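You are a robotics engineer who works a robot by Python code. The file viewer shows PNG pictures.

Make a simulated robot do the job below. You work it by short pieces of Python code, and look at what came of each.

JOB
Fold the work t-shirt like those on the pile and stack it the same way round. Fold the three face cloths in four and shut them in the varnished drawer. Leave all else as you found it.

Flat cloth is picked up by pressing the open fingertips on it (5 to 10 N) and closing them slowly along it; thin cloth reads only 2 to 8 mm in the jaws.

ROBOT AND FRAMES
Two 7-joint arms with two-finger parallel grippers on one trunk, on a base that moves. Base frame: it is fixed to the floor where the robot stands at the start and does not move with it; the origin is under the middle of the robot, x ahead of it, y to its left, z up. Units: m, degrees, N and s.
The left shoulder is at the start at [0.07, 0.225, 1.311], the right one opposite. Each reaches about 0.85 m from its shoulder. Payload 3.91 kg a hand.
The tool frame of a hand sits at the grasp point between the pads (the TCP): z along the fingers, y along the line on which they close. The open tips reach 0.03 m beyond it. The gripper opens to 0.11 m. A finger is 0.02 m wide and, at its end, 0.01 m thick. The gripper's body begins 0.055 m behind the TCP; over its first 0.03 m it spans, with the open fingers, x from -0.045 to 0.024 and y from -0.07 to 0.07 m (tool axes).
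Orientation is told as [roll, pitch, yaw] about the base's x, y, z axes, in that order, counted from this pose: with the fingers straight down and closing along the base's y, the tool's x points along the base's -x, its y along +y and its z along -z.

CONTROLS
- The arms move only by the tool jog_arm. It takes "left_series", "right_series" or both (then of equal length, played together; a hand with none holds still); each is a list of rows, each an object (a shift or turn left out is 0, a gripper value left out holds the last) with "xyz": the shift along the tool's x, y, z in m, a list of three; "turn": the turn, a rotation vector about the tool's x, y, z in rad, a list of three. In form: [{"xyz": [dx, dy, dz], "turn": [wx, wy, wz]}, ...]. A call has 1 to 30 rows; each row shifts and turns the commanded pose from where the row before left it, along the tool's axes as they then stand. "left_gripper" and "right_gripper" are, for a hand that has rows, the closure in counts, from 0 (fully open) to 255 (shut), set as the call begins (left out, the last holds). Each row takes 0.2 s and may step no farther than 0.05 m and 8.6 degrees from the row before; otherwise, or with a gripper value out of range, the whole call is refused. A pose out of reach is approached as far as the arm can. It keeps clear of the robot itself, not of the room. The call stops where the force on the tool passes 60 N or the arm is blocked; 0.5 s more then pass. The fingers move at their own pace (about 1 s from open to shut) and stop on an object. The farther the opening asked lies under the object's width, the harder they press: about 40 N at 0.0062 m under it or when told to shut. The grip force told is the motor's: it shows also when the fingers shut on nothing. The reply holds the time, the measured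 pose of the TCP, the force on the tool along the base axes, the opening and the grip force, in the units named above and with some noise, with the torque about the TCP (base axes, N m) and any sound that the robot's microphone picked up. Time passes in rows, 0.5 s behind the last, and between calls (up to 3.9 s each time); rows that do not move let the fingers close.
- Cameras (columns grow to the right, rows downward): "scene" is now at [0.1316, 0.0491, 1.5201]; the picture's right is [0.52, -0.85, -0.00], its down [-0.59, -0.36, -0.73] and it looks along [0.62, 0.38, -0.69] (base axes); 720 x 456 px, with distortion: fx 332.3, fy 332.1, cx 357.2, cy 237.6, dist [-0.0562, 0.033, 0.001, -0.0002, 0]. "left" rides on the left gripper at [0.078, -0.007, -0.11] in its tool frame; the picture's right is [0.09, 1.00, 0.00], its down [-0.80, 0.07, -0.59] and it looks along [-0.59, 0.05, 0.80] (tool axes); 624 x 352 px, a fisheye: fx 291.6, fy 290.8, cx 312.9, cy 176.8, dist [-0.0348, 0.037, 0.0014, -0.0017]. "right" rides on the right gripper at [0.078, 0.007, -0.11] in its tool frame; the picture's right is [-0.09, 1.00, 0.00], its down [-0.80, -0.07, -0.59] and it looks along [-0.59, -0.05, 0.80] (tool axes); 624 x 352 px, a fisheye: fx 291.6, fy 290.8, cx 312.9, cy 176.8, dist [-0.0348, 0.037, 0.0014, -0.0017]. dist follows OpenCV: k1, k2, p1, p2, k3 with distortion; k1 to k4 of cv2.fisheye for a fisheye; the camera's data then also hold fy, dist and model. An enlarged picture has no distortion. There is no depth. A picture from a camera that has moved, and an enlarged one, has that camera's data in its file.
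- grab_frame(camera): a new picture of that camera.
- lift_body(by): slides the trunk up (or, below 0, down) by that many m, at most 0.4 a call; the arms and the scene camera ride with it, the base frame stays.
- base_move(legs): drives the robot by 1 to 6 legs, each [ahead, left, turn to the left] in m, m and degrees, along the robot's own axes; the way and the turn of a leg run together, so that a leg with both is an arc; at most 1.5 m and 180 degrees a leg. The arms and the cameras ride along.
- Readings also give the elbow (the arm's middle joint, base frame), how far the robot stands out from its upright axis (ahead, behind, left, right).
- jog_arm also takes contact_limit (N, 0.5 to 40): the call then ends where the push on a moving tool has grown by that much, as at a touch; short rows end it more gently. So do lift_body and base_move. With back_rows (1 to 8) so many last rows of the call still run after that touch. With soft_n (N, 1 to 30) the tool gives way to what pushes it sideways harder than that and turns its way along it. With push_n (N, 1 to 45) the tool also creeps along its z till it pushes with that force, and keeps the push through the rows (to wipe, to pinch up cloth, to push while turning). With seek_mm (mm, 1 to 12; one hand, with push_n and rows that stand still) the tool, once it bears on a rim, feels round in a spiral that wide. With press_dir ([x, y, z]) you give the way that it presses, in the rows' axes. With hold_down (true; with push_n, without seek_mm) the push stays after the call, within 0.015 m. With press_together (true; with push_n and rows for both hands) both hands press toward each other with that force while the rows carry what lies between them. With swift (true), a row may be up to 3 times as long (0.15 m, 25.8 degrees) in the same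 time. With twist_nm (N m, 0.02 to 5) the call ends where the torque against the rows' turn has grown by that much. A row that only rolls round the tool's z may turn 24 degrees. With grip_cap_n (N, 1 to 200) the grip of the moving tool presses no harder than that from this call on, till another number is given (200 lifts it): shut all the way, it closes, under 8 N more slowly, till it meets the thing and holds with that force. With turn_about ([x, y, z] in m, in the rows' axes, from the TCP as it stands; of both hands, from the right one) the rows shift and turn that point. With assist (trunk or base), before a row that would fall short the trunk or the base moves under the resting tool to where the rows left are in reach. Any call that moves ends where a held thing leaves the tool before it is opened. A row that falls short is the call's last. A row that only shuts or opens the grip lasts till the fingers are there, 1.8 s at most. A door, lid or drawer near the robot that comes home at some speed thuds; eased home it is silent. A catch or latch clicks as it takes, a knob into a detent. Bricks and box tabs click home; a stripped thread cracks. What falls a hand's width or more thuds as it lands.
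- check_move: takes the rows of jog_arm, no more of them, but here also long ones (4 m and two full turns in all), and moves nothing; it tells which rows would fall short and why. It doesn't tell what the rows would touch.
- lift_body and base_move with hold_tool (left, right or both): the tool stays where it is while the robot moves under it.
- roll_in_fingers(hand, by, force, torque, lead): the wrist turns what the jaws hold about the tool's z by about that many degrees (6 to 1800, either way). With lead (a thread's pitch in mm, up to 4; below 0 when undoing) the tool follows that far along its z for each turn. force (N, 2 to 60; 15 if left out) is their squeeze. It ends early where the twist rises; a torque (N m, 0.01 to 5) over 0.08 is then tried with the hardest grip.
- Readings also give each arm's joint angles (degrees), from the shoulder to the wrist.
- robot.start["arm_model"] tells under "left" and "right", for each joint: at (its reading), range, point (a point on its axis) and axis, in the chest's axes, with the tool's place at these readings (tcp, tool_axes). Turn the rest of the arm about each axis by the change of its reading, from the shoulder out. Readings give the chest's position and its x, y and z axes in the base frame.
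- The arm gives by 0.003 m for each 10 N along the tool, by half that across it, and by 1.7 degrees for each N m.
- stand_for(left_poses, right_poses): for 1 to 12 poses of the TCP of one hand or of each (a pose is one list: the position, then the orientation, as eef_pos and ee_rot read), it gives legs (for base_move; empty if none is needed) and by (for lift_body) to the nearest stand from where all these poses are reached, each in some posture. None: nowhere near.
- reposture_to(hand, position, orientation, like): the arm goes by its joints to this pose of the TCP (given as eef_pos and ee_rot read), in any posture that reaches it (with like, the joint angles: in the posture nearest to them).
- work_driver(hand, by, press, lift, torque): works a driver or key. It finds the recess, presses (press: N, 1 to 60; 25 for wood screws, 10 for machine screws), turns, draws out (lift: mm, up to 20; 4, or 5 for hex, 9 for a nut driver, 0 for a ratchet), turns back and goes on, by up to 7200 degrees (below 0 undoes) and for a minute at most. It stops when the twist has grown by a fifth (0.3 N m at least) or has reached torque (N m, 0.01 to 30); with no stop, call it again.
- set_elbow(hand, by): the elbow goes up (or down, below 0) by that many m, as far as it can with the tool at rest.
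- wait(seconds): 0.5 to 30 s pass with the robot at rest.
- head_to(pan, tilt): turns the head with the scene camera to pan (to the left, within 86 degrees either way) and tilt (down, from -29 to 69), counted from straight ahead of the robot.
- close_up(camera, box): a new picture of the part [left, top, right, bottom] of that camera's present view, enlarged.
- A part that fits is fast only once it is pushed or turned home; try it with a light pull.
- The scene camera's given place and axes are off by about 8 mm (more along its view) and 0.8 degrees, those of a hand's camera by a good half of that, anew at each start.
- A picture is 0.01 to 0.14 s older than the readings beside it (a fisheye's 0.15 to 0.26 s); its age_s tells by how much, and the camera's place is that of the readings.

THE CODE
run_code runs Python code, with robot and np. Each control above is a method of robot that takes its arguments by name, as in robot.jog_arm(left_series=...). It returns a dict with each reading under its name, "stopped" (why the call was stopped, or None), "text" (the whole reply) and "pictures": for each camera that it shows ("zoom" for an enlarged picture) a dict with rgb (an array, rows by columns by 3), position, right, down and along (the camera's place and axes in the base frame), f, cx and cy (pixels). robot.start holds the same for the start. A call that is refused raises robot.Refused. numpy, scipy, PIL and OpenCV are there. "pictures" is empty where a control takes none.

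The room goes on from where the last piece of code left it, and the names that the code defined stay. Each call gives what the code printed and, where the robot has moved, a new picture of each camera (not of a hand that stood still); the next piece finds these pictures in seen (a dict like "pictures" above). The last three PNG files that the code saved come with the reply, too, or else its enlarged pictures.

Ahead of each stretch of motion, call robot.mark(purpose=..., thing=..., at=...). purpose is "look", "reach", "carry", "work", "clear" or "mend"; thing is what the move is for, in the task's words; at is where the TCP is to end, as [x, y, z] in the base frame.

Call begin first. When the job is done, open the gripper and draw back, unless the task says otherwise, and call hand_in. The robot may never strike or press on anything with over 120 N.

Request:
begin()

```text
The code runs in /workdir/runs/start0.
time_s: 0.0
left_eef_pos: [0.3437, 0.4957, 0.8663]
left_ee_rot: [0.0, 0.0, 0.0]
left_ft_force: [0.0, 0.0, 0.0]
left_torque: [0.0, 0.0, 0.0]
left_opening: 0.1099
left_finger_force: 0.1
left_joint angles: [1.9, -0.5, 47.8, 99.6, -9.0, -100.5, -38.9]
left_elbow: [0.093, 0.237, 1.012]
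right_eef_pos: [0.3074, 0.0166, 0.8527]
right_ee_rot: [0.1, 0.1, 0.1]
right_ft_force: [0.0, 0.0, 0.0]
right_torque: [0.0, 0.0, 0.0]
right_opening: 0.1099
right_finger_force: 0.1
right_joint angles: [55.2, 12.8, -92.1, 97.1, -83.8, -34.9, 172.9]
right_elbow: [0.314, -0.272, 1.141]
trunk travel left (down, up): [-0.806, 0.134]
robot x, y, heading: [-0.0012, 0.0025, 0.1]
stands out: [0.41, 0.26, 0.57, 0.32]
chest position: [0.004, 0.0018, 1.3112]
chest axes: [[1.0, 0.0, -0.003], [0.0, 1.0, -0.0013], [0.003, 0.0013, 1.0]]
head pan, tilt: [31.4, 43.3]
at 0 s; pictures: scene, right, left
```

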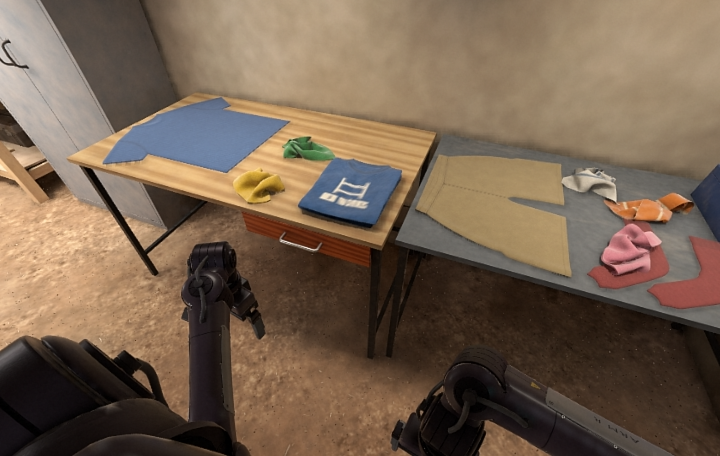

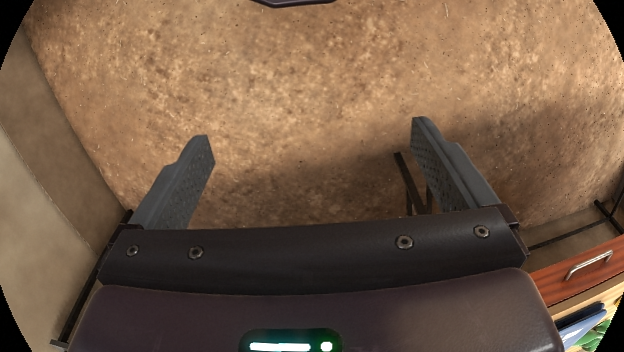

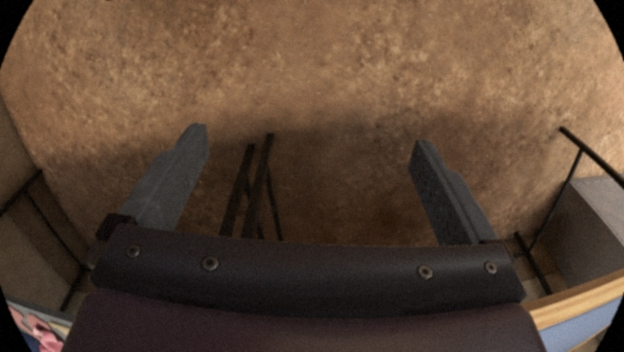

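```python
print(robot.start.keys())
s=robot.start['pictures']['scene']
print({k:v for k,v in s.items() if k!='rgb'})
r=robot.close_up(camera='scene', box=[60,80,300,232])
r=robot.close_up(camera='scene', box=[220,120,440,280])
r=robot.close_up(camera='scene', box=[520,150,720,320])
print(r['text'])
print(robot.start['arm_model'])
```

```text
dict_keys(['stopped', 'text', 'time_s', 'left_eef_pos', 'left_ee_rot', 'left_ft_force', 'left_torque', 'left_opening', 'left_finger_force', 'left_joint angles', 'left_elbow', 'right_eef_pos', 'right_ee_rot', 'right_ft_force', 'right_torque', 'right_opening', 'right_finger_force', 'right_joint angles', 'right_elbow', 'trunk travel left (down, up)', 'robot x, y, heading', 'stands out', 'chest position', 'chest axes', 'head pan, tilt', 'pictures', 'arm_model'])
{'position': array([0.1316, 0.0491, 1.5201]), 'right': array([ 5.210e-01, -8.536e-01, -4.000e-04]), 'down': array([-0.5874, -0.3581, -0.7257]), 'along': array([ 0.6193,  0.3783, -0.688 ]), 'f': 332.3, 'cx': 357.2, 'cy': 237.6, 'fy': 332.1, 'dist': array([-0.0562,  0.033 ,  0.001 , -0.0002,  0.    ]), 'model': 'radial', 'age_s': 0.033}
2.62 times; it has an f, cx and cy of its own
{'left': {'at': [1.85, -0.48, 47.76, 99.64, -8.95, -100.53, -38.92], 'range': [[-66.0, 170.0], [-23.0, 147.0], [-147.0, 147.0], [2.0, 144.0], [-84.0, 84.0], [-115.0, 115.0], [-172.0, 172.0]], 'point': [[0.066, 0.1532, 0.0006], [0.066, 0.2232, 0.0007], [0.0692, 0.2226, -0.0892], [0.0901, 0.2359, -0.2987], [0.2802, 0.4466, -0.2655], [0.3374, 0.4929, -0.2514], [0.3377, 0.493, -0.3064]], 'axis': [[0.0, -1.0, -0.0013], [0.9994, 0.0, 0.0353], [-0.0353, 0.0071, 0.9994], [0.7397, -0.6723, 0.0309], [-0.1474, -0.117, 0.9821], [0.6285, -0.7778, 0.0016], [-0.0052, -0.0022, 1.0]], 'slides': [False, False, False, False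, False, False, False], 'tcp': [0.3384, 0.4933, -0.4414], 'tool_axes': [[-1.0, -0.0004, -0.0053], [-0.0004, 1.0, 0.0022], [0.0052, 0.0022, -1.0]]}, 'right': {'at': [55.24, 12.78, -92.1, 97.1, -83.77, -34.87, 172.86], 'range': [[-66.0, 170.0], [-23.0, 147.0], [-147.0, 147.0], [2.0, 144.0], [-84.0, 84.0], [-115.0, 115.0], [-172.0, 172.0]], 'point': [[0.066, -0.1568, 0.0002], [0.066, -0.2268, 0.0001], [0.1383, -0.2466, -0.0498], [0.3101, -0.2734, -0.1692], [0.3438, 0.0081, -0.2047], [0.3015, 0.0136, -0.2664], [0.3017, 0.0138, -0.3214]], 'axis': [[0.0, -1.0, -0.0013], [-0.5677, 0.0011, -0.8232], [0.8028, -0.2205, -0.5539], [0.574, 0.0346, 0.8181], [0.8166, -0.0984, -0.5687], [0.1227, 0.9924, 0.0045], [0.0042, 0.0041, -1.0]], 'slides': [False, False, False, False, False, False, False], 'tcp': [0.3023, 0.0143, -0.4564], 'tool_axes': [[-1.0, -0.0016, -0.0042], [-0.0016, 1.0, 0.004], [0.0042, 0.0041, -1.0]]}}
at 0 s; pictures: 002_zoom.png, 003_zoom.png, 004_zoom.png
```

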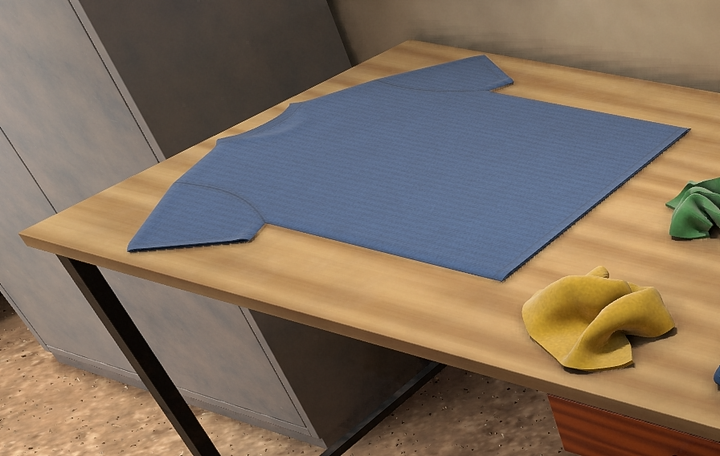

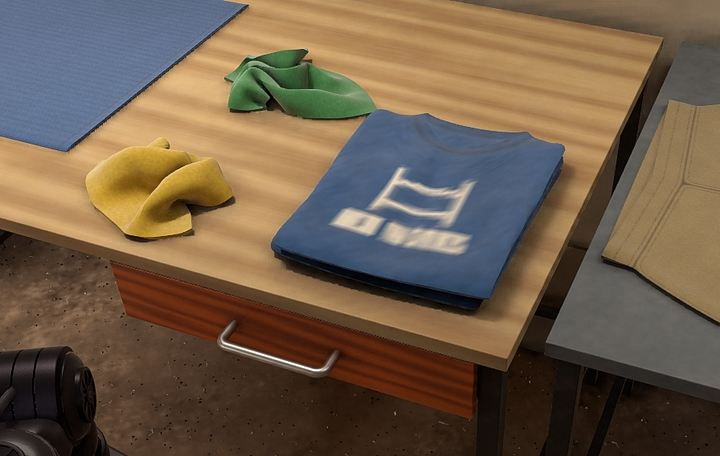

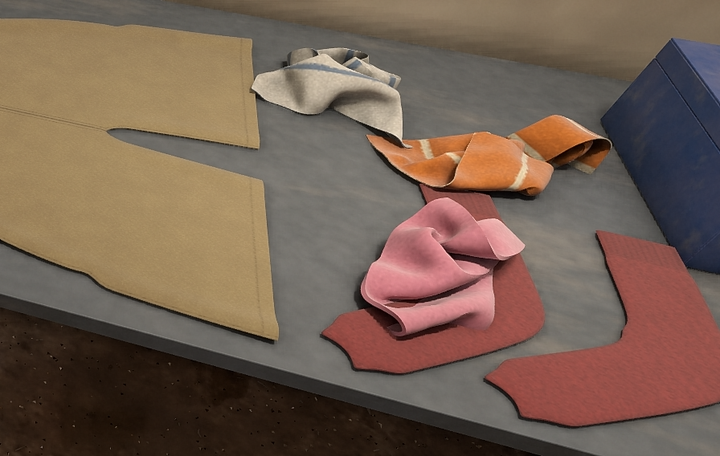

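```python
import cv2, numpy as np
from PIL import Image
from scipy.spatial.transform import Rotation as Rot
np.set_printoptions(precision=4, suppress=True)
def ray(p,u,v):
    K=np.array([[p['f'],0,p['cx']],[0,p.get('fy',p['f']),p['cy']],[0,0,1.]])
    pt=np.array([[[u,v]]],float)
    d=p.get('dist',None)
    if d is None or not np.any(d):
        x=(u-p['cx'])/p['f']; y=(v-p['cy'])/p.get('fy',p['f'])
    elif p.get('model')=='radial':
        x,y=cv2.undistortPoints(pt,K,np.array(d,float))[0,0]
    else:
        x,y=cv2.fisheye.undistortPoints(pt,K,np.array(d,float).reshape(4,1))[0,0]
    dv=x*np.array(p['right'])+y*np.array(p['down'])+np.array(p['along'])
    return np.array(p['position'],float),dv/np.linalg.norm(dv)
def onz(p,u,v,z):
    o,d=ray(p,u,v); return o+d*(z-o[2])/d[2]
def proj(p,P):
    P=np.atleast_2d(P)-np.array(p['position'])
    C=np.stack([P@np.array(p['right']),P@np.array(p['down']),P@np.array(p['along'])],1)
    K=np.array([[p['f'],0,p['cx']],[0,p.get('fy',p['f']),p['cy']],[0,0,1.]])
    d=p.get('dist',None)
    if d is None or not np.any(d):
        return np.stack([C[:,0]/C[:,2]*K[0,0]+K[0,2],C[:,1]/C[:,2]*K[1,1]+K[1,2]],1)
    if p.get('model')=='radial':
        return cv2.projectPoints(C.reshape(-1,1,3),np.zeros(3),np.zeros(3),K,np.array(d,float))[0].reshape(-1,2)
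    return cv2.fisheye.projectPoints(C.reshape(-1,1,3),np.zeros(3),np.zeros(3),K,np.array(d,float).reshape(4,1))[0].reshape(-1,2)
def tri(obs):
    A=np.zeros((3,3));b=np.zeros(3)
    rs=[ray(*o) for o in obs]
    for o,d in rs:
        M=np.eye(3)-np.outer(d,d);A+=M;b+=M@o
    P=np.linalg.solve(A,b)
    return P,[float(np.linalg.norm(np.cross(P-o,d))) for o,d in rs]
S0=robot.start['pictures']['scene']
print(robot.start['pictures']['left'].keys(), robot.start['pictures']['left']['model'])
for z in (0.72,0.75,0.78):
    print(z,[onz(S0,*uv,z)[:2] for uv in [(67,158),(196,93),(438,132),(383,247)]])
print([onz(S0,*uv,0) for uv in [(156,274),(371,358),(389,356)]])
r=robot.close_up(camera='scene', box=[290,145,420,235])
r=robot.close_up(camera='scene', box=[220,125,350,210])
r=robot.close_up(camera='scene', box=[555,160,705,280])
```

```text
dict_keys(['position', 'right', 'down', 'along', 'f', 'cx', 'cy', 'fy', 'dist', 'model', 'age_s', 'rgb']) fisheye
0.72 [array([0.6002, 1.9838]), array([1.4953, 2.1503]), array([1.7766, 0.548 ]), array([0.8578, 0.39  ])]
0.75 [array([0.5826, 1.9113]), array([1.4441, 2.0715]), array([1.7149, 0.5293]), array([0.8306, 0.3772])]
0.78 [array([0.565 , 1.8387]), array([1.393 , 1.9927]), array([1.6533, 0.5106]), array([0.8034, 0.3644])]
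[array([0.5933, 1.7584, 0.    ]), array([0.8127, 0.3874, 0.    ]), array([0.867 , 0.3178, 0.    ])]
at 0 s; pictures: 005_zoom.png, 006_zoom.png, 007_zoom.png
```

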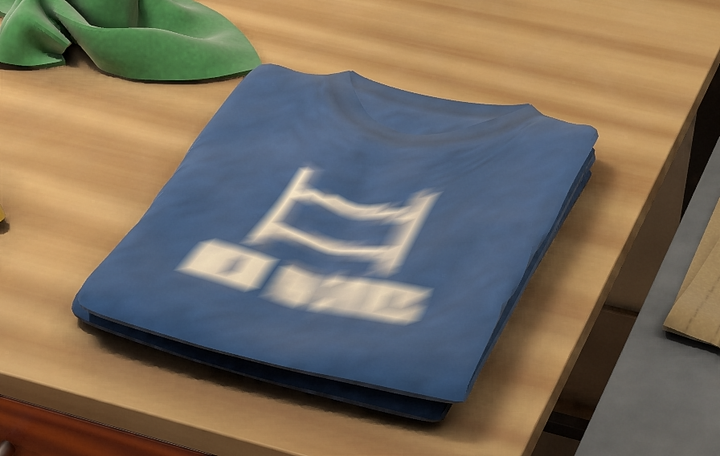

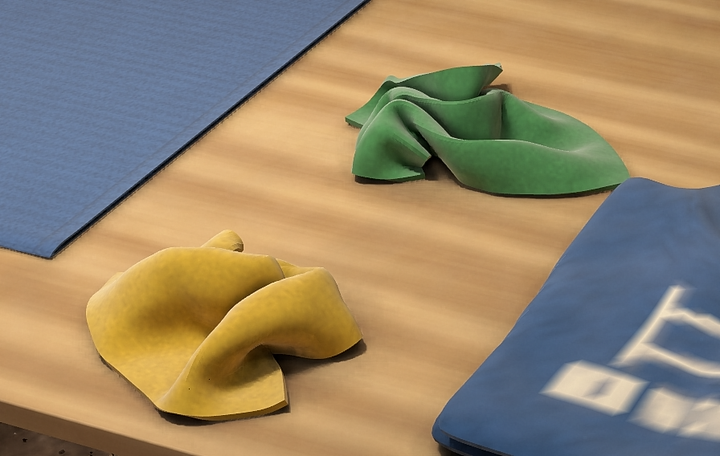

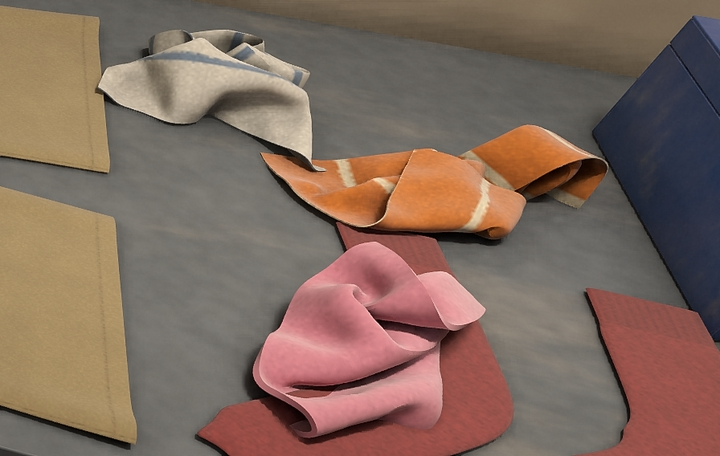

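```python
robot.mark(purpose="look", thing="the grey table and drawers", at=[0.31,0.02,0.85])
r=robot.head_to(pan=-25, tilt=35)
print(r['text'])
S1=robot.grab_frame(camera='scene')['pictures']['scene']
```

```text
time_s: 1.7
left_eef_pos: [0.3438, 0.496, 0.8662]
left_ee_rot: [-0.1, 0.1, 0.0]
left_ft_force: [-0.2, -0.2, 0.1]
left_torque: [0.0, -0.03, -0.02]
left_opening: 0.1099
left_finger_force: 0.1
left_joint angles: [1.9, -0.4, 47.8, 99.5, -9.0, -100.6, -38.9]
left_elbow: [0.094, 0.238, 1.012]
right_eef_pos: [0.3077, 0.0167, 0.8525]
right_ee_rot: [0.0, 0.2, 0.1]
right_ft_force: [-0.4, -0.2, 0.3]
right_torque: [0.17, -0.06, -0.07]
right_opening: 0.1099
right_finger_force: 0.0
right_joint angles: [55.2, 12.7, -92.1, 96.9, -83.8, -34.8, 172.8]
right_elbow: [0.314, -0.271, 1.141]
trunk travel left (down, up): [-0.806, 0.134]
robot x, y, heading: [-0.0012, 0.0025, 0.1]
stands out: [0.41, 0.26, 0.57, 0.32]
chest position: [0.004, 0.0017, 1.3112]
chest axes: [[1.0, 0.0, -0.003], [0.0, 1.0, -0.0013], [0.003, 0.0013, 1.0]]
head pan, tilt: [-25.0, 35.0]
at 2 s; pictures: scene
```

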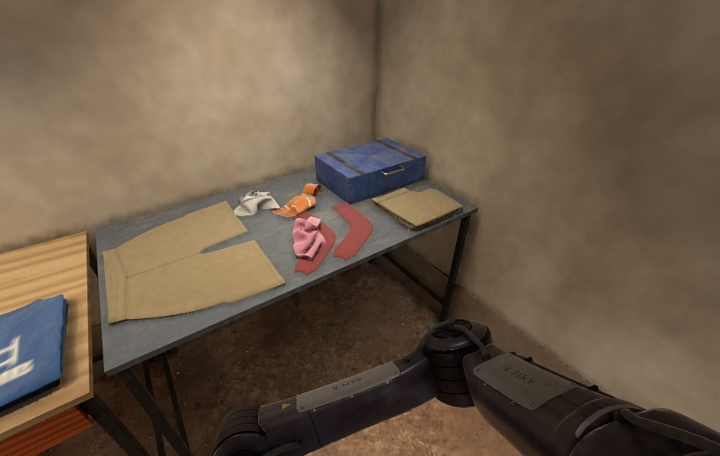

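```python
z1=robot.close_up(camera='scene', box=[220,170,390,280])['pictures']['zoom']
robot.mark(purpose="look", thing="the work t-shirt and the room on the left", at=[0.34,0.5,0.87])
r=robot.head_to(pan=62, tilt=30)
S2=robot.grab_frame(camera='scene')['pictures']['scene']
print({k:v for k,v in S2.items() if k!='rgb'})
```

```text
{'position': array([0.1014, 0.09  , 1.5423]), 'right': array([ 0.8824, -0.4705, -0.002 ]), 'down': array([-0.2375, -0.4418, -0.8651]), 'along': array([ 0.4061,  0.7639, -0.5016]), 'f': 332.3, 'cx': 357.2, 'cy': 237.6, 'fy': 332.1, 'dist': array([-0.0562,  0.033 ,  0.001 , -0.0002,  0.    ]), 'model': 'radial', 'age_s': 0.052}
at 4 s; pictures: scene, 011_zoom.png
```

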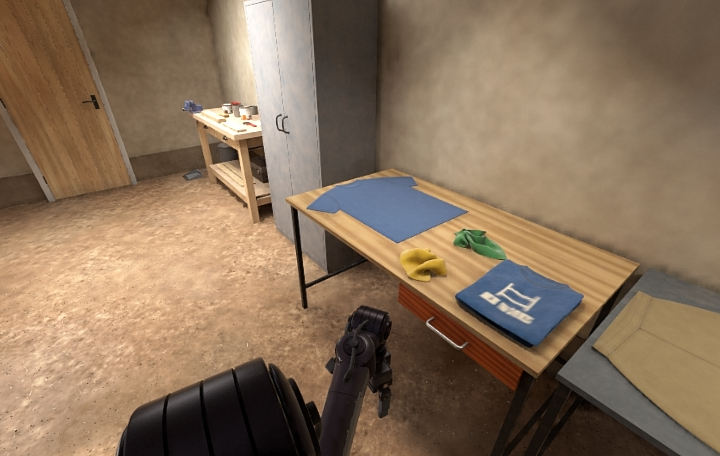

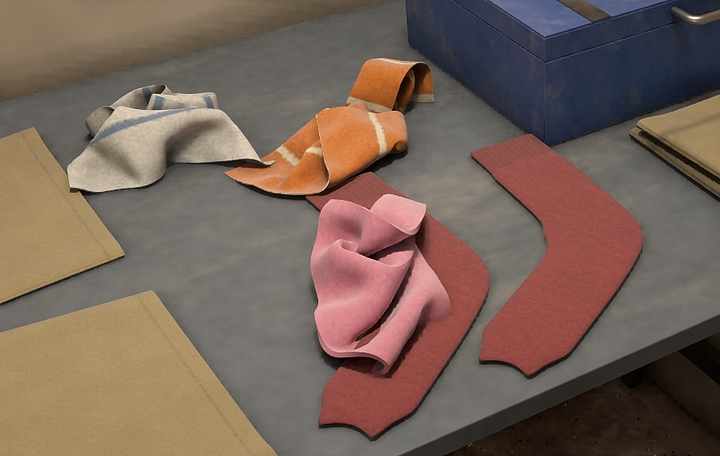

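```python
z2=robot.close_up(camera='scene', box=[170,90,300,230])['pictures']['zoom']
z3=robot.close_up(camera='scene', box=[280,160,480,260])['pictures']['zoom']
# rough table height by triangulation of corners over S0,S1,S2
print(tri([(S0,383,247),(S2,536,374),(S1,93,395)]))
print(tri([(S0,438,132),(S2,640,263),(S1,87,231)]))
print(tri([(S0,67,158),(S2,286,198)]))
print([onz(S2,*uv,0) for uv in [(305,307)]])
for z in (0.78,0.8,0.82):
    print(z,[onz(S2,*uv,z)[:2] for uv in [(286,198),(391,169),(640,263),(536,374)]])
Image.fromarray(z2['rgb']).save('a.png');Image.fromarray(z3['rgb']).save('b.png')
```

```text
(array([0.8514, 0.3915, 0.7176]), [0.006737097744904168, 0.0052147307892064215, 0.009841406196081108])
(array([1.6952, 0.5266, 0.7534]), [0.006094654942835424, 0.004472169128557349, 0.008451831938047223])
(array([0.5701, 1.853 , 0.7764]), [0.002714206811952074, 0.0027142068119521074])
[array([ 0.5923,  1.7743, -0.    ])]
0.78 [array([0.5708, 1.8499]), array([1.3908, 1.9989]), array([1.6477, 0.5167]), array([0.7988, 0.3733])]
0.8 [array([0.5585, 1.8037]), array([1.3569, 1.9488]), array([1.6071, 0.5056]), array([0.7805, 0.3658])]
0.82 [array([0.5462, 1.7576]), array([1.3231, 1.8987]), array([1.5666, 0.4944]), array([0.7622, 0.3584])]
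at 4 s; pictures: a.png, b.png
```

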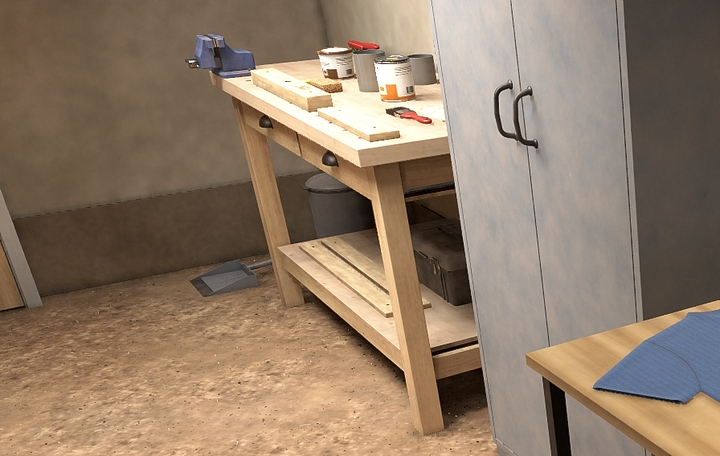

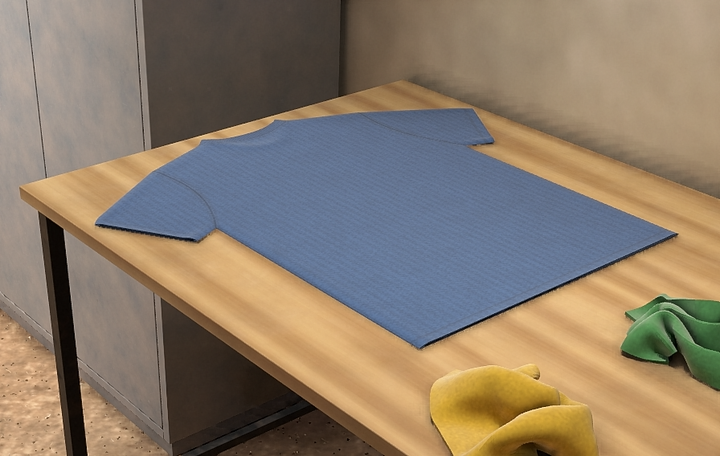

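```python
ZT=0.775
TH=np.radians(9.3); O=np.array([0.805,0.372])
def T2W(a,b,z=None):
    p=O+a*np.array([np.cos(TH),np.sin(TH)])+b*np.array([-np.sin(TH),np.cos(TH)])
    return np.array([p[0],p[1],ZT if z is None else z])
def W2T(P):
    d=np.array(P)[...,:2]-O
    return np.stack([d@np.array([np.cos(TH),np.sin(TH)]),d@np.array([-np.sin(TH),np.cos(TH)])],-1)
def topview(pics,a0,a1,b0,b1,z=None,res=0.0015,name='top.png',grid=0.1,pts=None):
    # picture: up = +a (away), left = +b
    if isinstance(pics,dict): pics=[pics]
    z=ZT if z is None else z
    A=np.arange(a1,a0,-res);B=np.arange(b1,b0,-res)
    BB,AA=np.meshgrid(B,A)
    X=O[0]+AA*np.cos(TH)-BB*np.sin(TH);Y=O[1]+AA*np.sin(TH)+BB*np.cos(TH)
    P=np.stack([X.ravel(),Y.ravel(),np.full(X.size,z)],1)
    out=np.zeros(AA.shape+(3,),np.uint8)
    for p in pics:
        uv=proj(p,P).astype(np.float32).reshape(AA.shape+(2,))
        fr=((P-p['position'])@p['along']).reshape(AA.shape)>0.02
        h,w=p['rgb'].shape[:2]
        m=fr&(uv[...,0]>=0)&(uv[...,0]<=w-1)&(uv[...,1]>=0)&(uv[...,1]<=h-1)
        im=cv2.remap(np.ascontiguousarray(p['rgb']),uv[...,0],uv[...,1],cv2.INTER_CUBIC)
        out[m]=im[m]
    raw=out.copy()
    if grid:
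        ov=out.copy()
        for a in np.arange(np.ceil(a0/grid)*grid,a1,grid):
            y=int(round((a1-a)/res));cv2.line(ov,(0,y),(ov.shape[1],y),(255,255,255),1)
        for b in np.arange(np.ceil(b0/grid)*grid,b1,grid):
            x=int(round((b1-b)/res));cv2.line(ov,(x,0),(x,ov.shape[0]),(255,255,255),1)
        out=cv2.addWeighted(out,0.75,ov,0.25,0)
        for a in np.arange(np.ceil(a0/grid)*grid,a1,grid):
            y=int(round((a1-a)/res));cv2.putText(out,'%.2f'%a,(2,y-2),0,0.4,(255,255,0),1)
        for b in np.arange(np.ceil(b0/grid)*grid,b1,grid):
            x=int(round((b1-b)/res));cv2.putText(out,'%.2f'%b,(x+2,12),0,0.4,(255,255,0),1)
    if pts is not None:
        for a,b in pts: cv2.circle(out,(int(round((b1-b)/res)),int(round((a1-a)/res))),4,(255,0,0),1)
    if name: Image.fromarray(out).save(name)
    return raw
topview([S2,z3],-0.1,0.95,-0.1,1.6,name='a.png');
topview([S0,S1,z1],-0.1,0.95,-1.7,0.1,z=0.75,name='b.png');
for n,uv in dict(hemN=(420,348),hemF=(678,235),pitN=(217,229),slN1=(197,241),slN2=(95,225),shN=(158,171),neckN=(203,140),neckF=(275,120),shF=(362,112),slF2=(474,109),slF1=(494,142),pitF=(472,146)).items():
    print(n,W2T(onz(z3,*uv,ZT+0.003)))
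```

```text
hemN [0.1702 0.736 ]
hemF [0.6974 0.7403]
pitN [0.1673 1.1749]
slN1 [0.1205 1.159 ]
slN2 [0.0292 1.2991]
shN [0.2182 1.4198]
neckN [0.3575 1.4913]
neckF [0.5196 1.4939]
shF [0.6745 1.4284]
slF2 [0.8522 1.312 ]
slF1 [0.7576 1.1703]
pitF [0.7132 1.1804]
at 4 s; pictures: a.png, b.png
```

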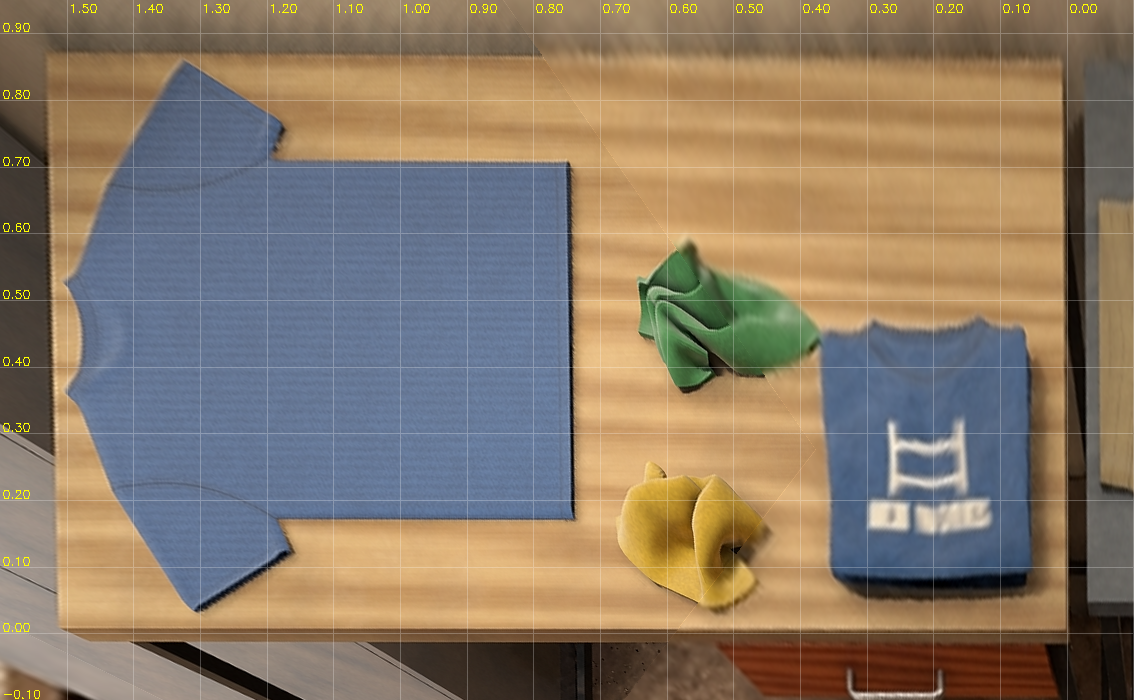

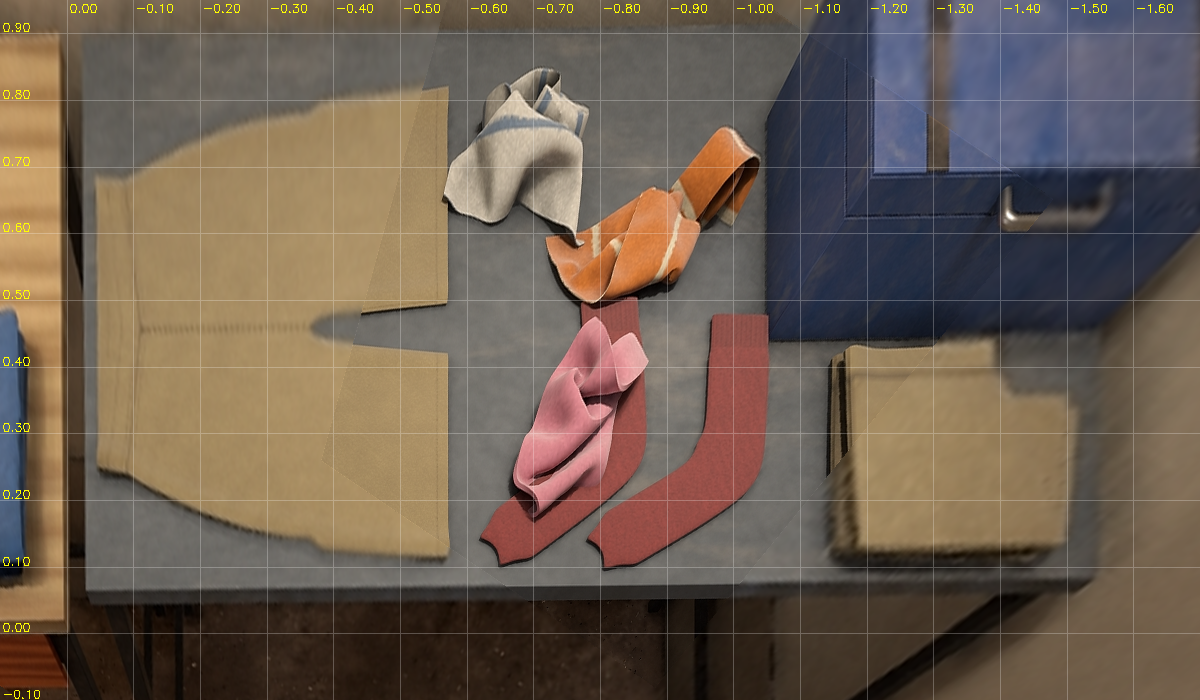

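```python
print('locker',W2T(onz(S2,328,272,0)),W2T(onz(S2,275,233,0)),'legs',W2T(onz(S2,305,307,0)),W2T(onz(S0,371,358,0)),W2T(onz(S0,389,356,0)), W2T(onz(S1,443,320,0)))
AM=robot.start['arm_model']
def fk(hand,q,full=False):
    m=AM[hand];R=np.eye(3);t=np.zeros(3);pts=[];axs=[]
    for i in range(7):
        p=np.array(m['point'][i]);ax=np.array(m['axis'][i]);ax=ax/np.linalg.norm(ax)
        pts.append(R@p+t);axs.append(R@ax)
        Ri=Rot.from_rotvec(ax*np.radians(q[i]-m['at'][i])).as_matrix()
        t=R@(p-Ri@p)+t;R=R@Ri
    P=R@np.array(m['tcp'])+t;RR=R@np.array(m['tool_axes']).T
    return (P,RR,np.array(pts),np.array(axs)) if full else (P,RR)
R0=np.diag([-1.,1,-1])
def rpy2R(r): return Rot.from_euler('xyz',r,degrees=True).as_matrix()@R0
def R2rpy(R): return Rot.from_matrix(R@R0.T).as_euler('xyz',degrees=True)
def ik(hand,P,R,q0,it=80,pref=None):
    lo,hi=np.array(AM[hand]['range']).T;q=np.array(q0,float)
    for k in range(it):
        p,r,pts,axs=fk(hand,q,True)
        e=np.r_[P-p,0.3*Rot.from_matrix(R@r.T).as_rotvec()]
        J=np.vstack([np.cross(axs,p-pts).T,0.3*axs.T])
        Ji=J.T@np.linalg.inv(J@J.T+1e-4*np.eye(6))
        dq=Ji@e
        mid=(lo+hi)/2; g=-((q-mid)/((hi-lo)/2))**5*0.1
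        if k<it-15: dq+=(np.eye(7)-Ji@J)@g
        n=np.abs(dq).max()
        if n>0.25:dq*=0.25/n
        q=np.clip(q+np.degrees(dq),lo+1,hi-1)
    p,r=fk(hand,q)
    return q,np.linalg.norm(P-p),np.degrees(np.linalg.norm(Rot.from_matrix(R@r.T).as_rotvec()))
print(fk('right',AM['left']['at']))
print(fk('left',[0,0,0,0,0,0,0],True))
for dz in (-0.2,-0.3,-0.4,-0.5):
  for x in (0.2,0.35,0.5,0.6,0.65,0.7):
    q,e,er=ik('left',np.array([x,0.28,dz]),rpy2R([0,0,0]),AM['left']['at'])
    print(dz,x,q.round(0),round(e,3),round(er,1),fk('left',q,True)[2][3].round(2))
```

```text
locker [0.3628 1.6629] [0.3048 2.4985] legs [0.0167 1.4183] [0.0101 0.0139] [ 0.0524 -0.0635] [ 0.0842 -1.4714]
(array([ 0.3384, -0.4958, -0.4427]), array([[-1.    ,  0.0004,  0.0051],
       [ 0.0004,  1.    ,  0.0004],
       [-0.0051,  0.0003, -1.    ]]))
(array([ 0.0686,  0.2243, -0.8492]), array([[-1.    ,  0.    ,  0.003 ],
       [ 0.    ,  1.    ,  0.0013],
       [-0.0031,  0.0013, -1.    ]]), array([[ 0.066 ,  0.1532,  0.0006],
       [ 0.066 ,  0.2232,  0.0007],
       [ 0.0663,  0.2234, -0.0893],
       [ 0.087 ,  0.2236, -0.2992],
       [ 0.0678,  0.224 , -0.5843],
       [ 0.068 ,  0.2241, -0.6592],
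       [ 0.0682,  0.2241, -0.7142]]), array([[ 0.    , -1.    , -0.0013],
       [ 1.    ,  0.    ,  0.003 ],
       [-0.003 , -0.0013,  1.    ],
       [-0.    , -1.    , -0.0013],
       [ 1.    ,  0.    ,  0.0031],
       [-0.0001, -1.    , -0.0013],
       [-0.003 , -0.0013,  1.    ]]))
-0.2 0.2 [ -43.   -5.   17.  143.   12. -114.  -26.] 0.173 13.4 [-0.12  0.2  -0.23]
-0.2 0.35 [  14.    4.   10.  140.    2. -114.  -12.] 0.133 40.3 [ 0.16  0.25 -0.28]
-0.2 0.5 [  31.    5.    6.  106.    1. -114.   -8.] 0.076 23.0 [ 0.24  0.25 -0.24]
-0.2 0.6 [  45.    5.    3.   79.    2. -114.   -7.] 0.035 10.5 [ 0.29  0.25 -0.19]
-0.2 0.65 [  55.    5.    2.   62.    2. -114.   -7.] 0.01 3.0 [ 0.32  0.25 -0.16]
-0.2 0.7 [  68.    5.    2.   38.    0. -106.   -5.] 0.0 0.0 [ 0.35  0.25 -0.09]
-0.3 0.2 [ -50.    9.    7.  143.   31. -112.  -28.] 0.096 15.8 [-0.15  0.27 -0.2 ]
-0.3 0.35 [  -7.    2.    9.  132.    6. -114.  -13.] 0.039 11.7 [ 0.05  0.24 -0.3 ]
-0.3 0.5 [  19.    4.    5.  101.    4. -114.  -10.] 0.023 6.8 [ 0.18  0.25 -0.28]
-0.3 0.6 [  37.    4.    3.   75.    4. -112.   -9.] 0.0 0.0 [ 0.26  0.25 -0.23]
-0.3 0.65 [  47.    4.    3.   58.    2. -106.   -7.] 0.0 0.0 [ 0.3   0.25 -0.19]
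-0.3 0.7 [ 63.   5.   3.  32.  -2. -94.  -4.] 0.0 0.0 [ 0.34  0.25 -0.12]
-0.4 0.2 [-49.  -0.   3. 142.  34. -94. -37.] 0.0 0.0 [-0.15  0.22 -0.21]
-0.4 0.35 [ -16.    2.    6.  122.   12. -107.  -17.] 0.0 0.0 [ 0.    0.24 -0.29]
-0.4 0.5 [  12.    3.    5.   93.    6. -106.  -11.] 0.0 0.0 [ 0.15  0.24 -0.29]
-0.4 0.6 [ 32.   3.   5.  66.   1. -98.  -7.] 0.0 0.0 [ 0.24  0.24 -0.24]
-0.4 0.65 [ 45.   4.   4.  46.  -2. -91.  -4.] 0.0 0.0 [ 0.29  0.25 -0.2 ]
-0.4 0.7 [ 70.   5.   2.   3.  -0. -73.  -5.] 0.009 0.3 [ 0.35  0.25 -0.08]
-0.5 0.2 [-44. -15.  21. 125. -21. -79.  -4.] 0.0 0.0 [-0.12  0.15 -0.22]
-0.5 0.35 [-17.  -3.  10. 108.   2. -90. -12.] 0.0 0.0 [-0.    0.21 -0.29]
-0.5 0.5 [ 11.   1.   7.  79.  -1. -90.  -7.] 0.0 0.0 [ 0.14  0.23 -0.29]
-0.5 0.6 [ 34.   4.   5.  48.  -3. -81.  -3.] 0.0 0.0 [ 0.25  0.24 -0.24]
-0.5 0.65 [ 59.   5.   3.   5.   0. -64.  -6.] 0.002 0.2 [ 0.33  0.25 -0.13]
-0.5 0.7 [ 62.   5.   2.   3.   0. -64.  -5.] 0.044 1.4 [ 0.34  0.25 -0.12]
at 4 s; pictures: none, as the robot has not moved
```

```python
robot.mark(purpose="look", thing="room in front of the body", at=[0.31,0.02,0.85])
r=robot.head_to(pan=0, tilt=69)
S3=robot.grab_frame(camera='scene')['pictures']['scene']
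print({k:v for k,v in S3.items() if k!='rgb'})
```

```text
{'position': array([0.1143, 0.0021, 1.4864]), 'right': array([ 0.0011, -1.    ,  0.0013]), 'down': array([-0.9325, -0.0015, -0.3612]), 'along': array([ 0.3612, -0.0008, -0.9325]), 'f': 332.3, 'cx': 357.2, 'cy': 237.6, 'fy': 332.1, 'dist': array([-0.0562,  0.033 ,  0.001 , -0.0002,  0.    ]), 'model': 'radial', 'age_s': 0.03}
at 5 s; pictures: scene
```

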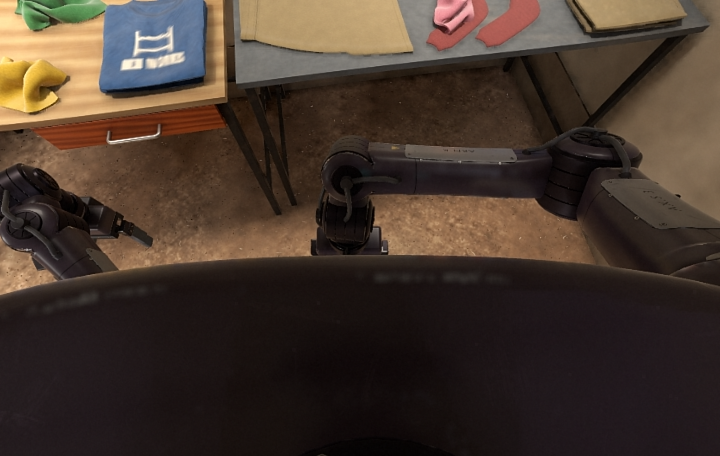

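```python
LAST={}
def upd(r):
    LAST.update({k:v for k,v in r.items() if k not in('pictures','text')}); return r
def brief(r):
    upd(r)
    print('t',r.get('time_s'),'stopped',r['stopped'])
    for h in('left','right'):
        if h+'_eef_pos' in r:
            P=np.array(r[h+'_eef_pos'])
            print(' ',h,'ab',W2T(P),'z',round(P[2],4),'rot',r[h+'_ee_rot'],'F',r[h+'_ft_force'],'open',r[h+'_opening'],'gf',r[h+'_finger_force'],'q',r[h+'_joint angles'])
    if 'robot x, y, heading' in r:
        b=r['robot x, y, heading'];print('  base ab',W2T(np.array(b[:2])),'hd',b[2],'chest z',r['chest position'][2],'out',r['stands out'])
    ex=[l for l in r['text'].split('\n') if not any(l.startswith(k) for k in('time_s','left_','right_','trunk','robot x','stands','chest','head pan'))]
    if ex: print('  ',ex)
def leg_to(a,b,hd_rel=0):
    x,y,h=LAST['robot x, y, heading'];P=T2W(a,b)[:2]
    h=np.radians(h);th=TH+np.radians(hd_rel)-h
    d=np.array([[np.cos(h),np.sin(h)],[-np.sin(h),np.cos(h)]])@(P-[x,y])
    if abs(th)>1e-4:
        V=np.array([[np.sin(th),-(1-np.cos(th))],[1-np.cos(th),np.sin(th)]])/th
        d=np.linalg.solve(V,d)
    return [float(d[0]),float(d[1]),float(np.degrees(th))]
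robot.mark(purpose="reach", thing="work t-shirt", at=T2W(0.06,1.30,0.9).tolist())
upd(robot.head_to(pan=0, tilt=52))
L=leg_to(-0.38,1.04);print(L)
r=robot.base_move(legs=[L]);brief(r)
S4=robot.grab_frame(camera='scene')['pictures']['scene']
topview([S4],-0.1,0.95,0.1,1.6,name='a.png');
```

```text
[0.371981970622779, 1.3097797532752051, 9.200000000000001]
t 14.1 stopped None
  left ab [-0.0394  1.5414] z 0.8666 rot [-0.1, 0.1, 9.5] F [1.8, -1.6, 0.7] open 0.1099 gf 0.1 q [1.9, -0.5, 47.7, 99.6, -8.9, -100.6, -38.9]
  right ab [-0.0736  1.0623] z 0.8527 rot [0.1, 0.1, 9.6] F [-0.1, 1.2, -0.4] open 0.1099 gf 0.0 q [55.2, 12.8, -92.1, 97.0, -83.8, -34.8, 172.8]
  base ab [-0.383   1.0455] hd 9.4 chest z 1.3112 out [0.41, 0.26, 0.56, 0.32]
at 14 s; pictures: scene, right, left, a.png
```

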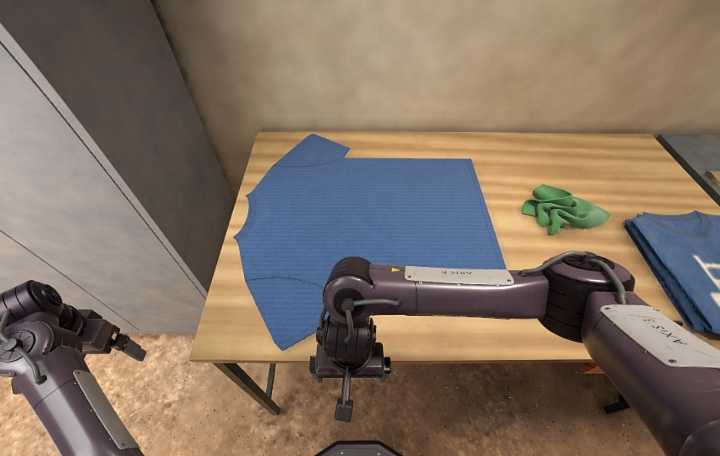

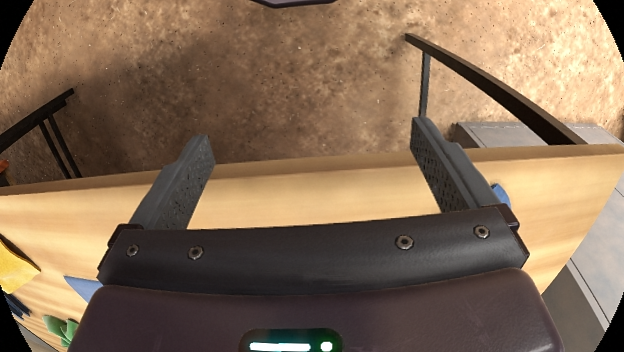

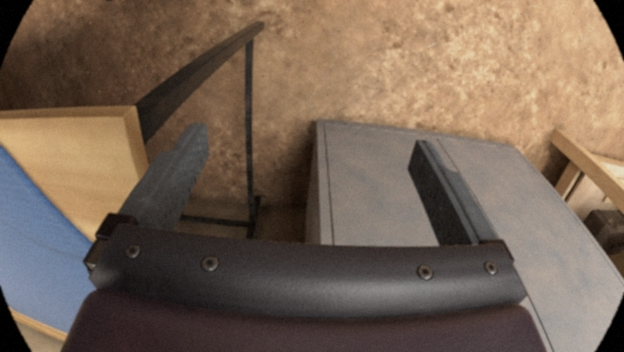

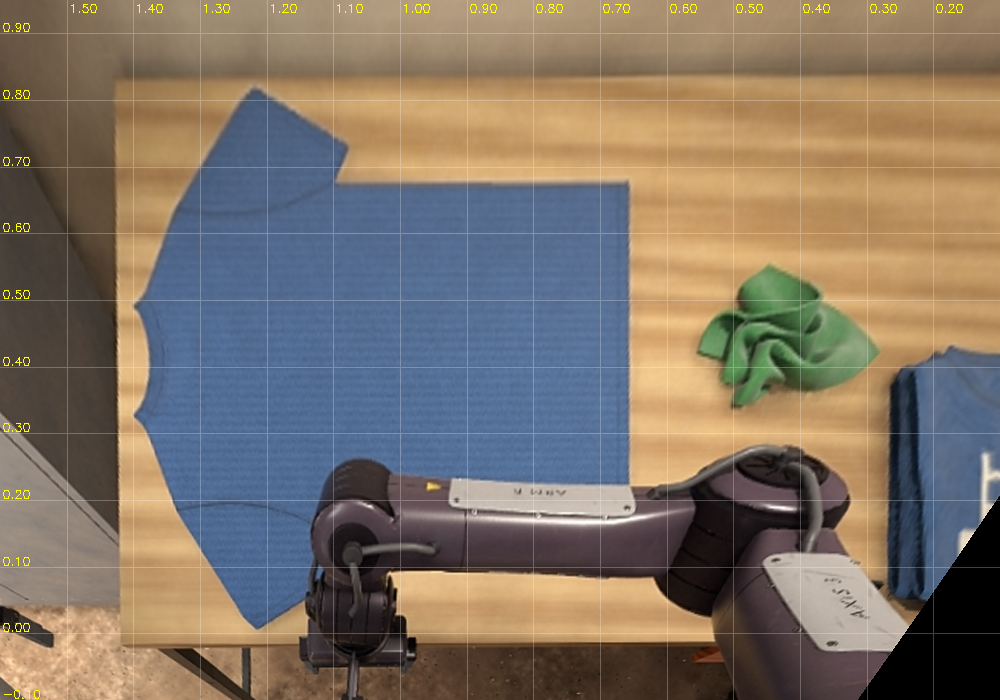

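```python
HL=seen['left'];HR=seen['right']
print(tri([(S4,191,359),(HL,135,106)]))
print(tri([(S4,191,359),(S2,286,198)]))
print(tri([(S4,259,132),(S2,391,169)]))
print(tri([(S4,652,134),(S2,640,263)]))
print(tri([(S4,471,159),(z3,678,235)]))
print(tri([(S4,282,350),(z3,95,225)]))
print(tri([(S4,282,350),(HR,500,184)]))
print(tri([(S4,235,237),(z3,203,140)]))
print(tri([(S3,225,98),(S2,536,374),(S0,383,247)]))
for z in (0.78,0.79,0.80,0.81,0.82):
    print(z,'HR edge',[W2T(onz(HR,*uv,z)) for uv in[(5,195),(300,166),(600,156)]],'HL',W2T(onz(HL,124,114,z)),W2T(onz(HL,135,106,z)),'S4',W2T(onz(S4,191,359,z)),W2T(onz(S4,580,358,z)))
a=robot.close_up(camera='left',box=[60,60,260,200]);b=robot.close_up(camera='right',box=[420,110,620,240]);c=robot.close_up(camera='scene',box=[170,300,330,400])
```

```text
(array([0.5503, 1.7518, 0.7923]), [0.007234821514460797, 0.007234821514460652])
(array([0.5446, 1.7352, 0.8298]), [0.004302043218272989, 0.004302043218273006])
(array([1.2992, 1.8595, 0.8384]), [0.0037353081574929394, 0.003735308157493225])
(array([1.5609, 0.4928, 0.8225]), [0.0003018998796171804, 0.00030189987961725556])
(array([1.2948, 1.1453, 0.826 ]), [0.0005589484672651581, 0.0005589484672651211])
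(array([0.5951, 1.5579, 0.8277]), [0.00476246953860555, 0.0047624695386056055])
(array([0.6039, 1.5683, 0.7976]), [0.005750291907182242, 0.005750291907182431])
(array([0.8559, 1.7624, 0.8374]), [0.0017499922827276045, 0.001749992282727487])
(array([0.8263, 0.3803, 0.7538]), [0.0023772455019059014, 0.00418889911748224, 0.004699867996388312])
0.78 HR edge [array([-0.0214,  0.627 ]), array([-0.0288,  1.0491]), array([-0.0204,  1.3747])] HL [-0.0235  1.3816] [-0.0308  1.3952] S4 [-0.0169  1.4109] [-0.0117  0.557 ]
0.79 HR edge [array([-0.0285,  0.6512]), array([-0.0355,  1.0502]), array([-0.0276,  1.358 ])] HL [-0.0282  1.3894] [-0.0352  1.4023] S4 [-0.0201  1.4059] [-0.0149  0.5637]
0.8 HR edge [array([-0.0357,  0.6754]), array([-0.0422,  1.0513]), array([-0.0348,  1.3413])] HL [-0.033   1.3972] [-0.0396  1.4094] S4 [-0.0232  1.4009] [-0.0181  0.5704]
0.81 HR edge [array([-0.0428,  0.6996]), array([-0.0489,  1.0524]), array([-0.042 ,  1.3246])] HL [-0.0377  1.405 ] [-0.0439  1.4165] S4 [-0.0264  1.3959] [-0.0213  0.5772]
0.82 HR edge [array([-0.0499,  0.7239]), array([-0.0557,  1.0535]), array([-0.0491,  1.3079])] HL [-0.0424  1.4128] [-0.0483  1.4236] S4 [-0.0295  1.3909] [-0.0245  0.5839]
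at 14 s; pictures: 024_zoom.png, 025_zoom.png, 026_zoom.png
```

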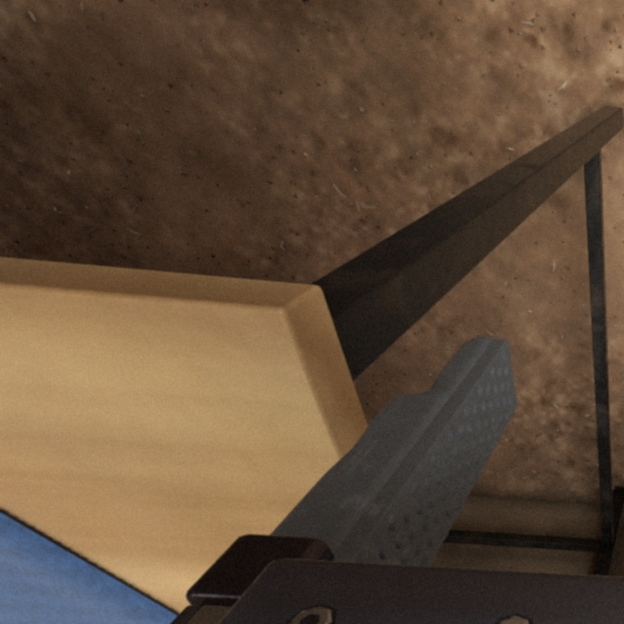

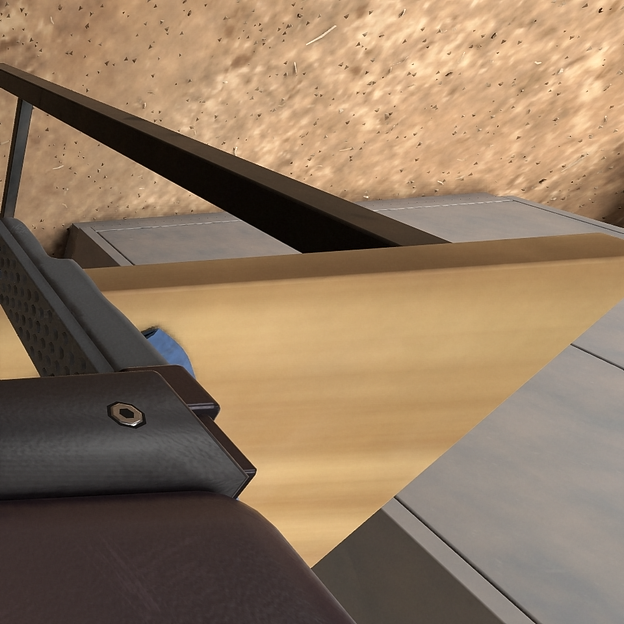

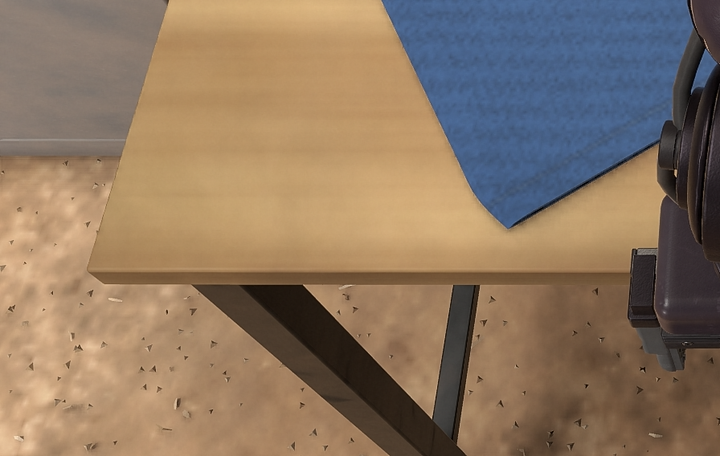

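```python
ZT=0.80
from scipy.spatial.transform import Slerp
from scipy.interpolate import PchipInterpolator
def cur(h): return np.array(LAST[h+'_eef_pos'],float),rpy2R(LAST[h+'_ee_rot'])
def Rt(yaw,tilt_a=0,tilt_b=0):
    # yaw relative to the table frame; tilt_a: fingers lean toward +a; tilt_b: fingers lean toward +b
    Rz=Rot.from_euler('z',TH).as_matrix()
    Tl=Rot.from_rotvec(np.radians([tilt_b,-tilt_a,0])).as_matrix()
    return Rz@Tl@Rot.from_euler('z',yaw,degrees=True).as_matrix()@R0
def cnt(op): return int(np.clip(round(255*(1-op/0.11)),0,255))
def dense(start,wps,ts=None,N=400):
    Ps=np.array([start[0]]+[w[0] for w in wps]);Rs=[start[1]]+[w[1] for w in wps]
    if ts is None:
        d=[max(np.linalg.norm(Ps[i+1]-Ps[i]),0.3*np.linalg.norm(Rot.from_matrix(Rs[i].T@Rs[i+1]).as_rotvec()),1e-4) for i in range(len(wps))]
        ts=np.r_[0,np.cumsum(d)];ts/=ts[-1]
    else: ts=np.r_[0,ts]
    return PchipInterpolator(ts,Ps),Slerp(ts,Rot.from_matrix(np.array(Rs)))
def ease(n,k=0.35):
    s=np.arange(n+1)/n
    return np.clip(s-k*np.sin(2*np.pi*s)/(2*np.pi),0,1)
def torows(Ps,Rs):
    return [dict(xyz=(Rs[i].T@(Ps[i+1]-Ps[i])).round(5).tolist(),turn=Rot.from_matrix(Rs[i].T@Rs[i+1]).as_rotvec().round(5).tolist()) for i in range(len(Ps)-1)]
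def plan(left=None,right=None,ts=None,step=0.04,dang=8.0,nmin=2,k=0.35,starts=None):
    fs={h:dense((starts or {}).get(h) or cur(h),w,ts) for h,w in(('left',left),('right',right)) if w}
    for n in range(nmin,200):
        s=ease(n,k);out={};ok=True
        for h,(fp,fr) in fs.items():
            rows=torows(fp(s),fr(s).as_matrix());out[h+'_series']=rows
            if max(np.linalg.norm(r['xyz']) for r in rows)>step or max(np.linalg.norm(r['turn']) for r in rows)>np.radians(dang): ok=False
        if ok: return out
def chk(pl):
    n=len(next(iter(pl.values())))
    if n>30:
        print('long plan',n);pl={k:v[:30] for k,v in pl.items()}
    r=robot.check_move(**pl);print(n,'rows:',r['text'])
def run(pl,lg=None,rg=None,show=True,**kw):
    n=len(next(iter(pl.values())));parts=int(np.ceil(n/30));m=int(np.ceil(n/parts))
    for i in range(0,n,m):
        a={k:v[i:i+m] for k,v in pl.items()}
        if i==0:
            if lg is not None:a['left_gripper']=lg
            if rg is not None:a['right_gripper']=rg
        r=upd(robot.jog_arm(**a,**kw))
        if r['stopped']:break
    if show or r['stopped']:brief(r)
    return r
for n,uv in dict(tipN=(282,350),shN=(245,281),neckN=(235,237),neckF=(247,195),tipF=(314,134),slF1=(350,148),pitF=(346,158),hemF=(471,159)).items(): print(n,W2T(onz(S4,*uv,ZT+0.003)))
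pl=plan(left=[(T2W(-0.02,1.45,0.93),Rt(-30)),(T2W(0.02,1.22,0.94),Rt(-90))],right=[(T2W(-0.03,0.95,0.93),Rt(30)),(T2W(0.16,0.70,0.94),Rt(90))],ts=[0.35,1])
chk(pl)
```

```text
tipN [-0.0022  1.2085]
shN [0.1671 1.3236]
neckN [0.3038 1.3801]
neckF [0.4642 1.3812]
tipF [0.7731 1.206 ]
slF1 [0.6921 1.0756]
pitF [0.6382 1.0879]
hemF [0.638  0.6713]
16 rows: every row is in reach
at 14 s; pictures: scene
```

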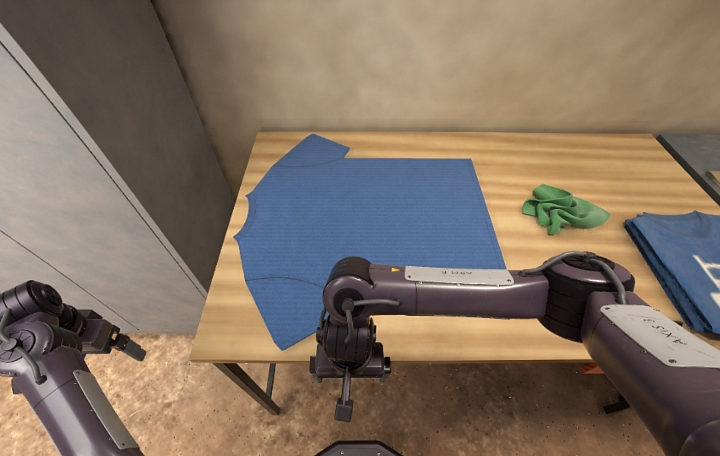

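```python
robot.mark(purpose="reach", thing="work t-shirt: near sleeve and hem corner", at=T2W(0.02,1.22,0.83).tolist())
r=run(pl,lg=cnt(0.045),rg=cnt(0.045))
```

```text
t 18.4 stopped None
  left ab [0.0195 1.2197] z 0.9404 rot [0.2, -0.1, -80.8] F [0.2, -0.2, -0.4] open 0.0452 gf 0.0 q [-5.6, -9.4, 0.6, 118.0, -23.5, -113.5, -70.2]
  right ab [0.1599 0.6997] z 0.9398 rot [0.1, -0.1, 99.4] F [-0.7, 0.7, -0.2] open 0.0446 gf 0.0 q [93.9, 47.8, -117.5, 76.2, -66.5, 8.3, 29.7]
  base ab [-0.3829  1.0455] hd 9.4 chest z 1.3098 out [0.6, 0.26, 0.29, 0.51]
   ["left joints allow a turn about the tool's z of: [0.0, -30.0]", "right joints allow a turn about the tool's z of: [150.0, -210.0]"]
at 18 s; pictures: scene, right, left
```

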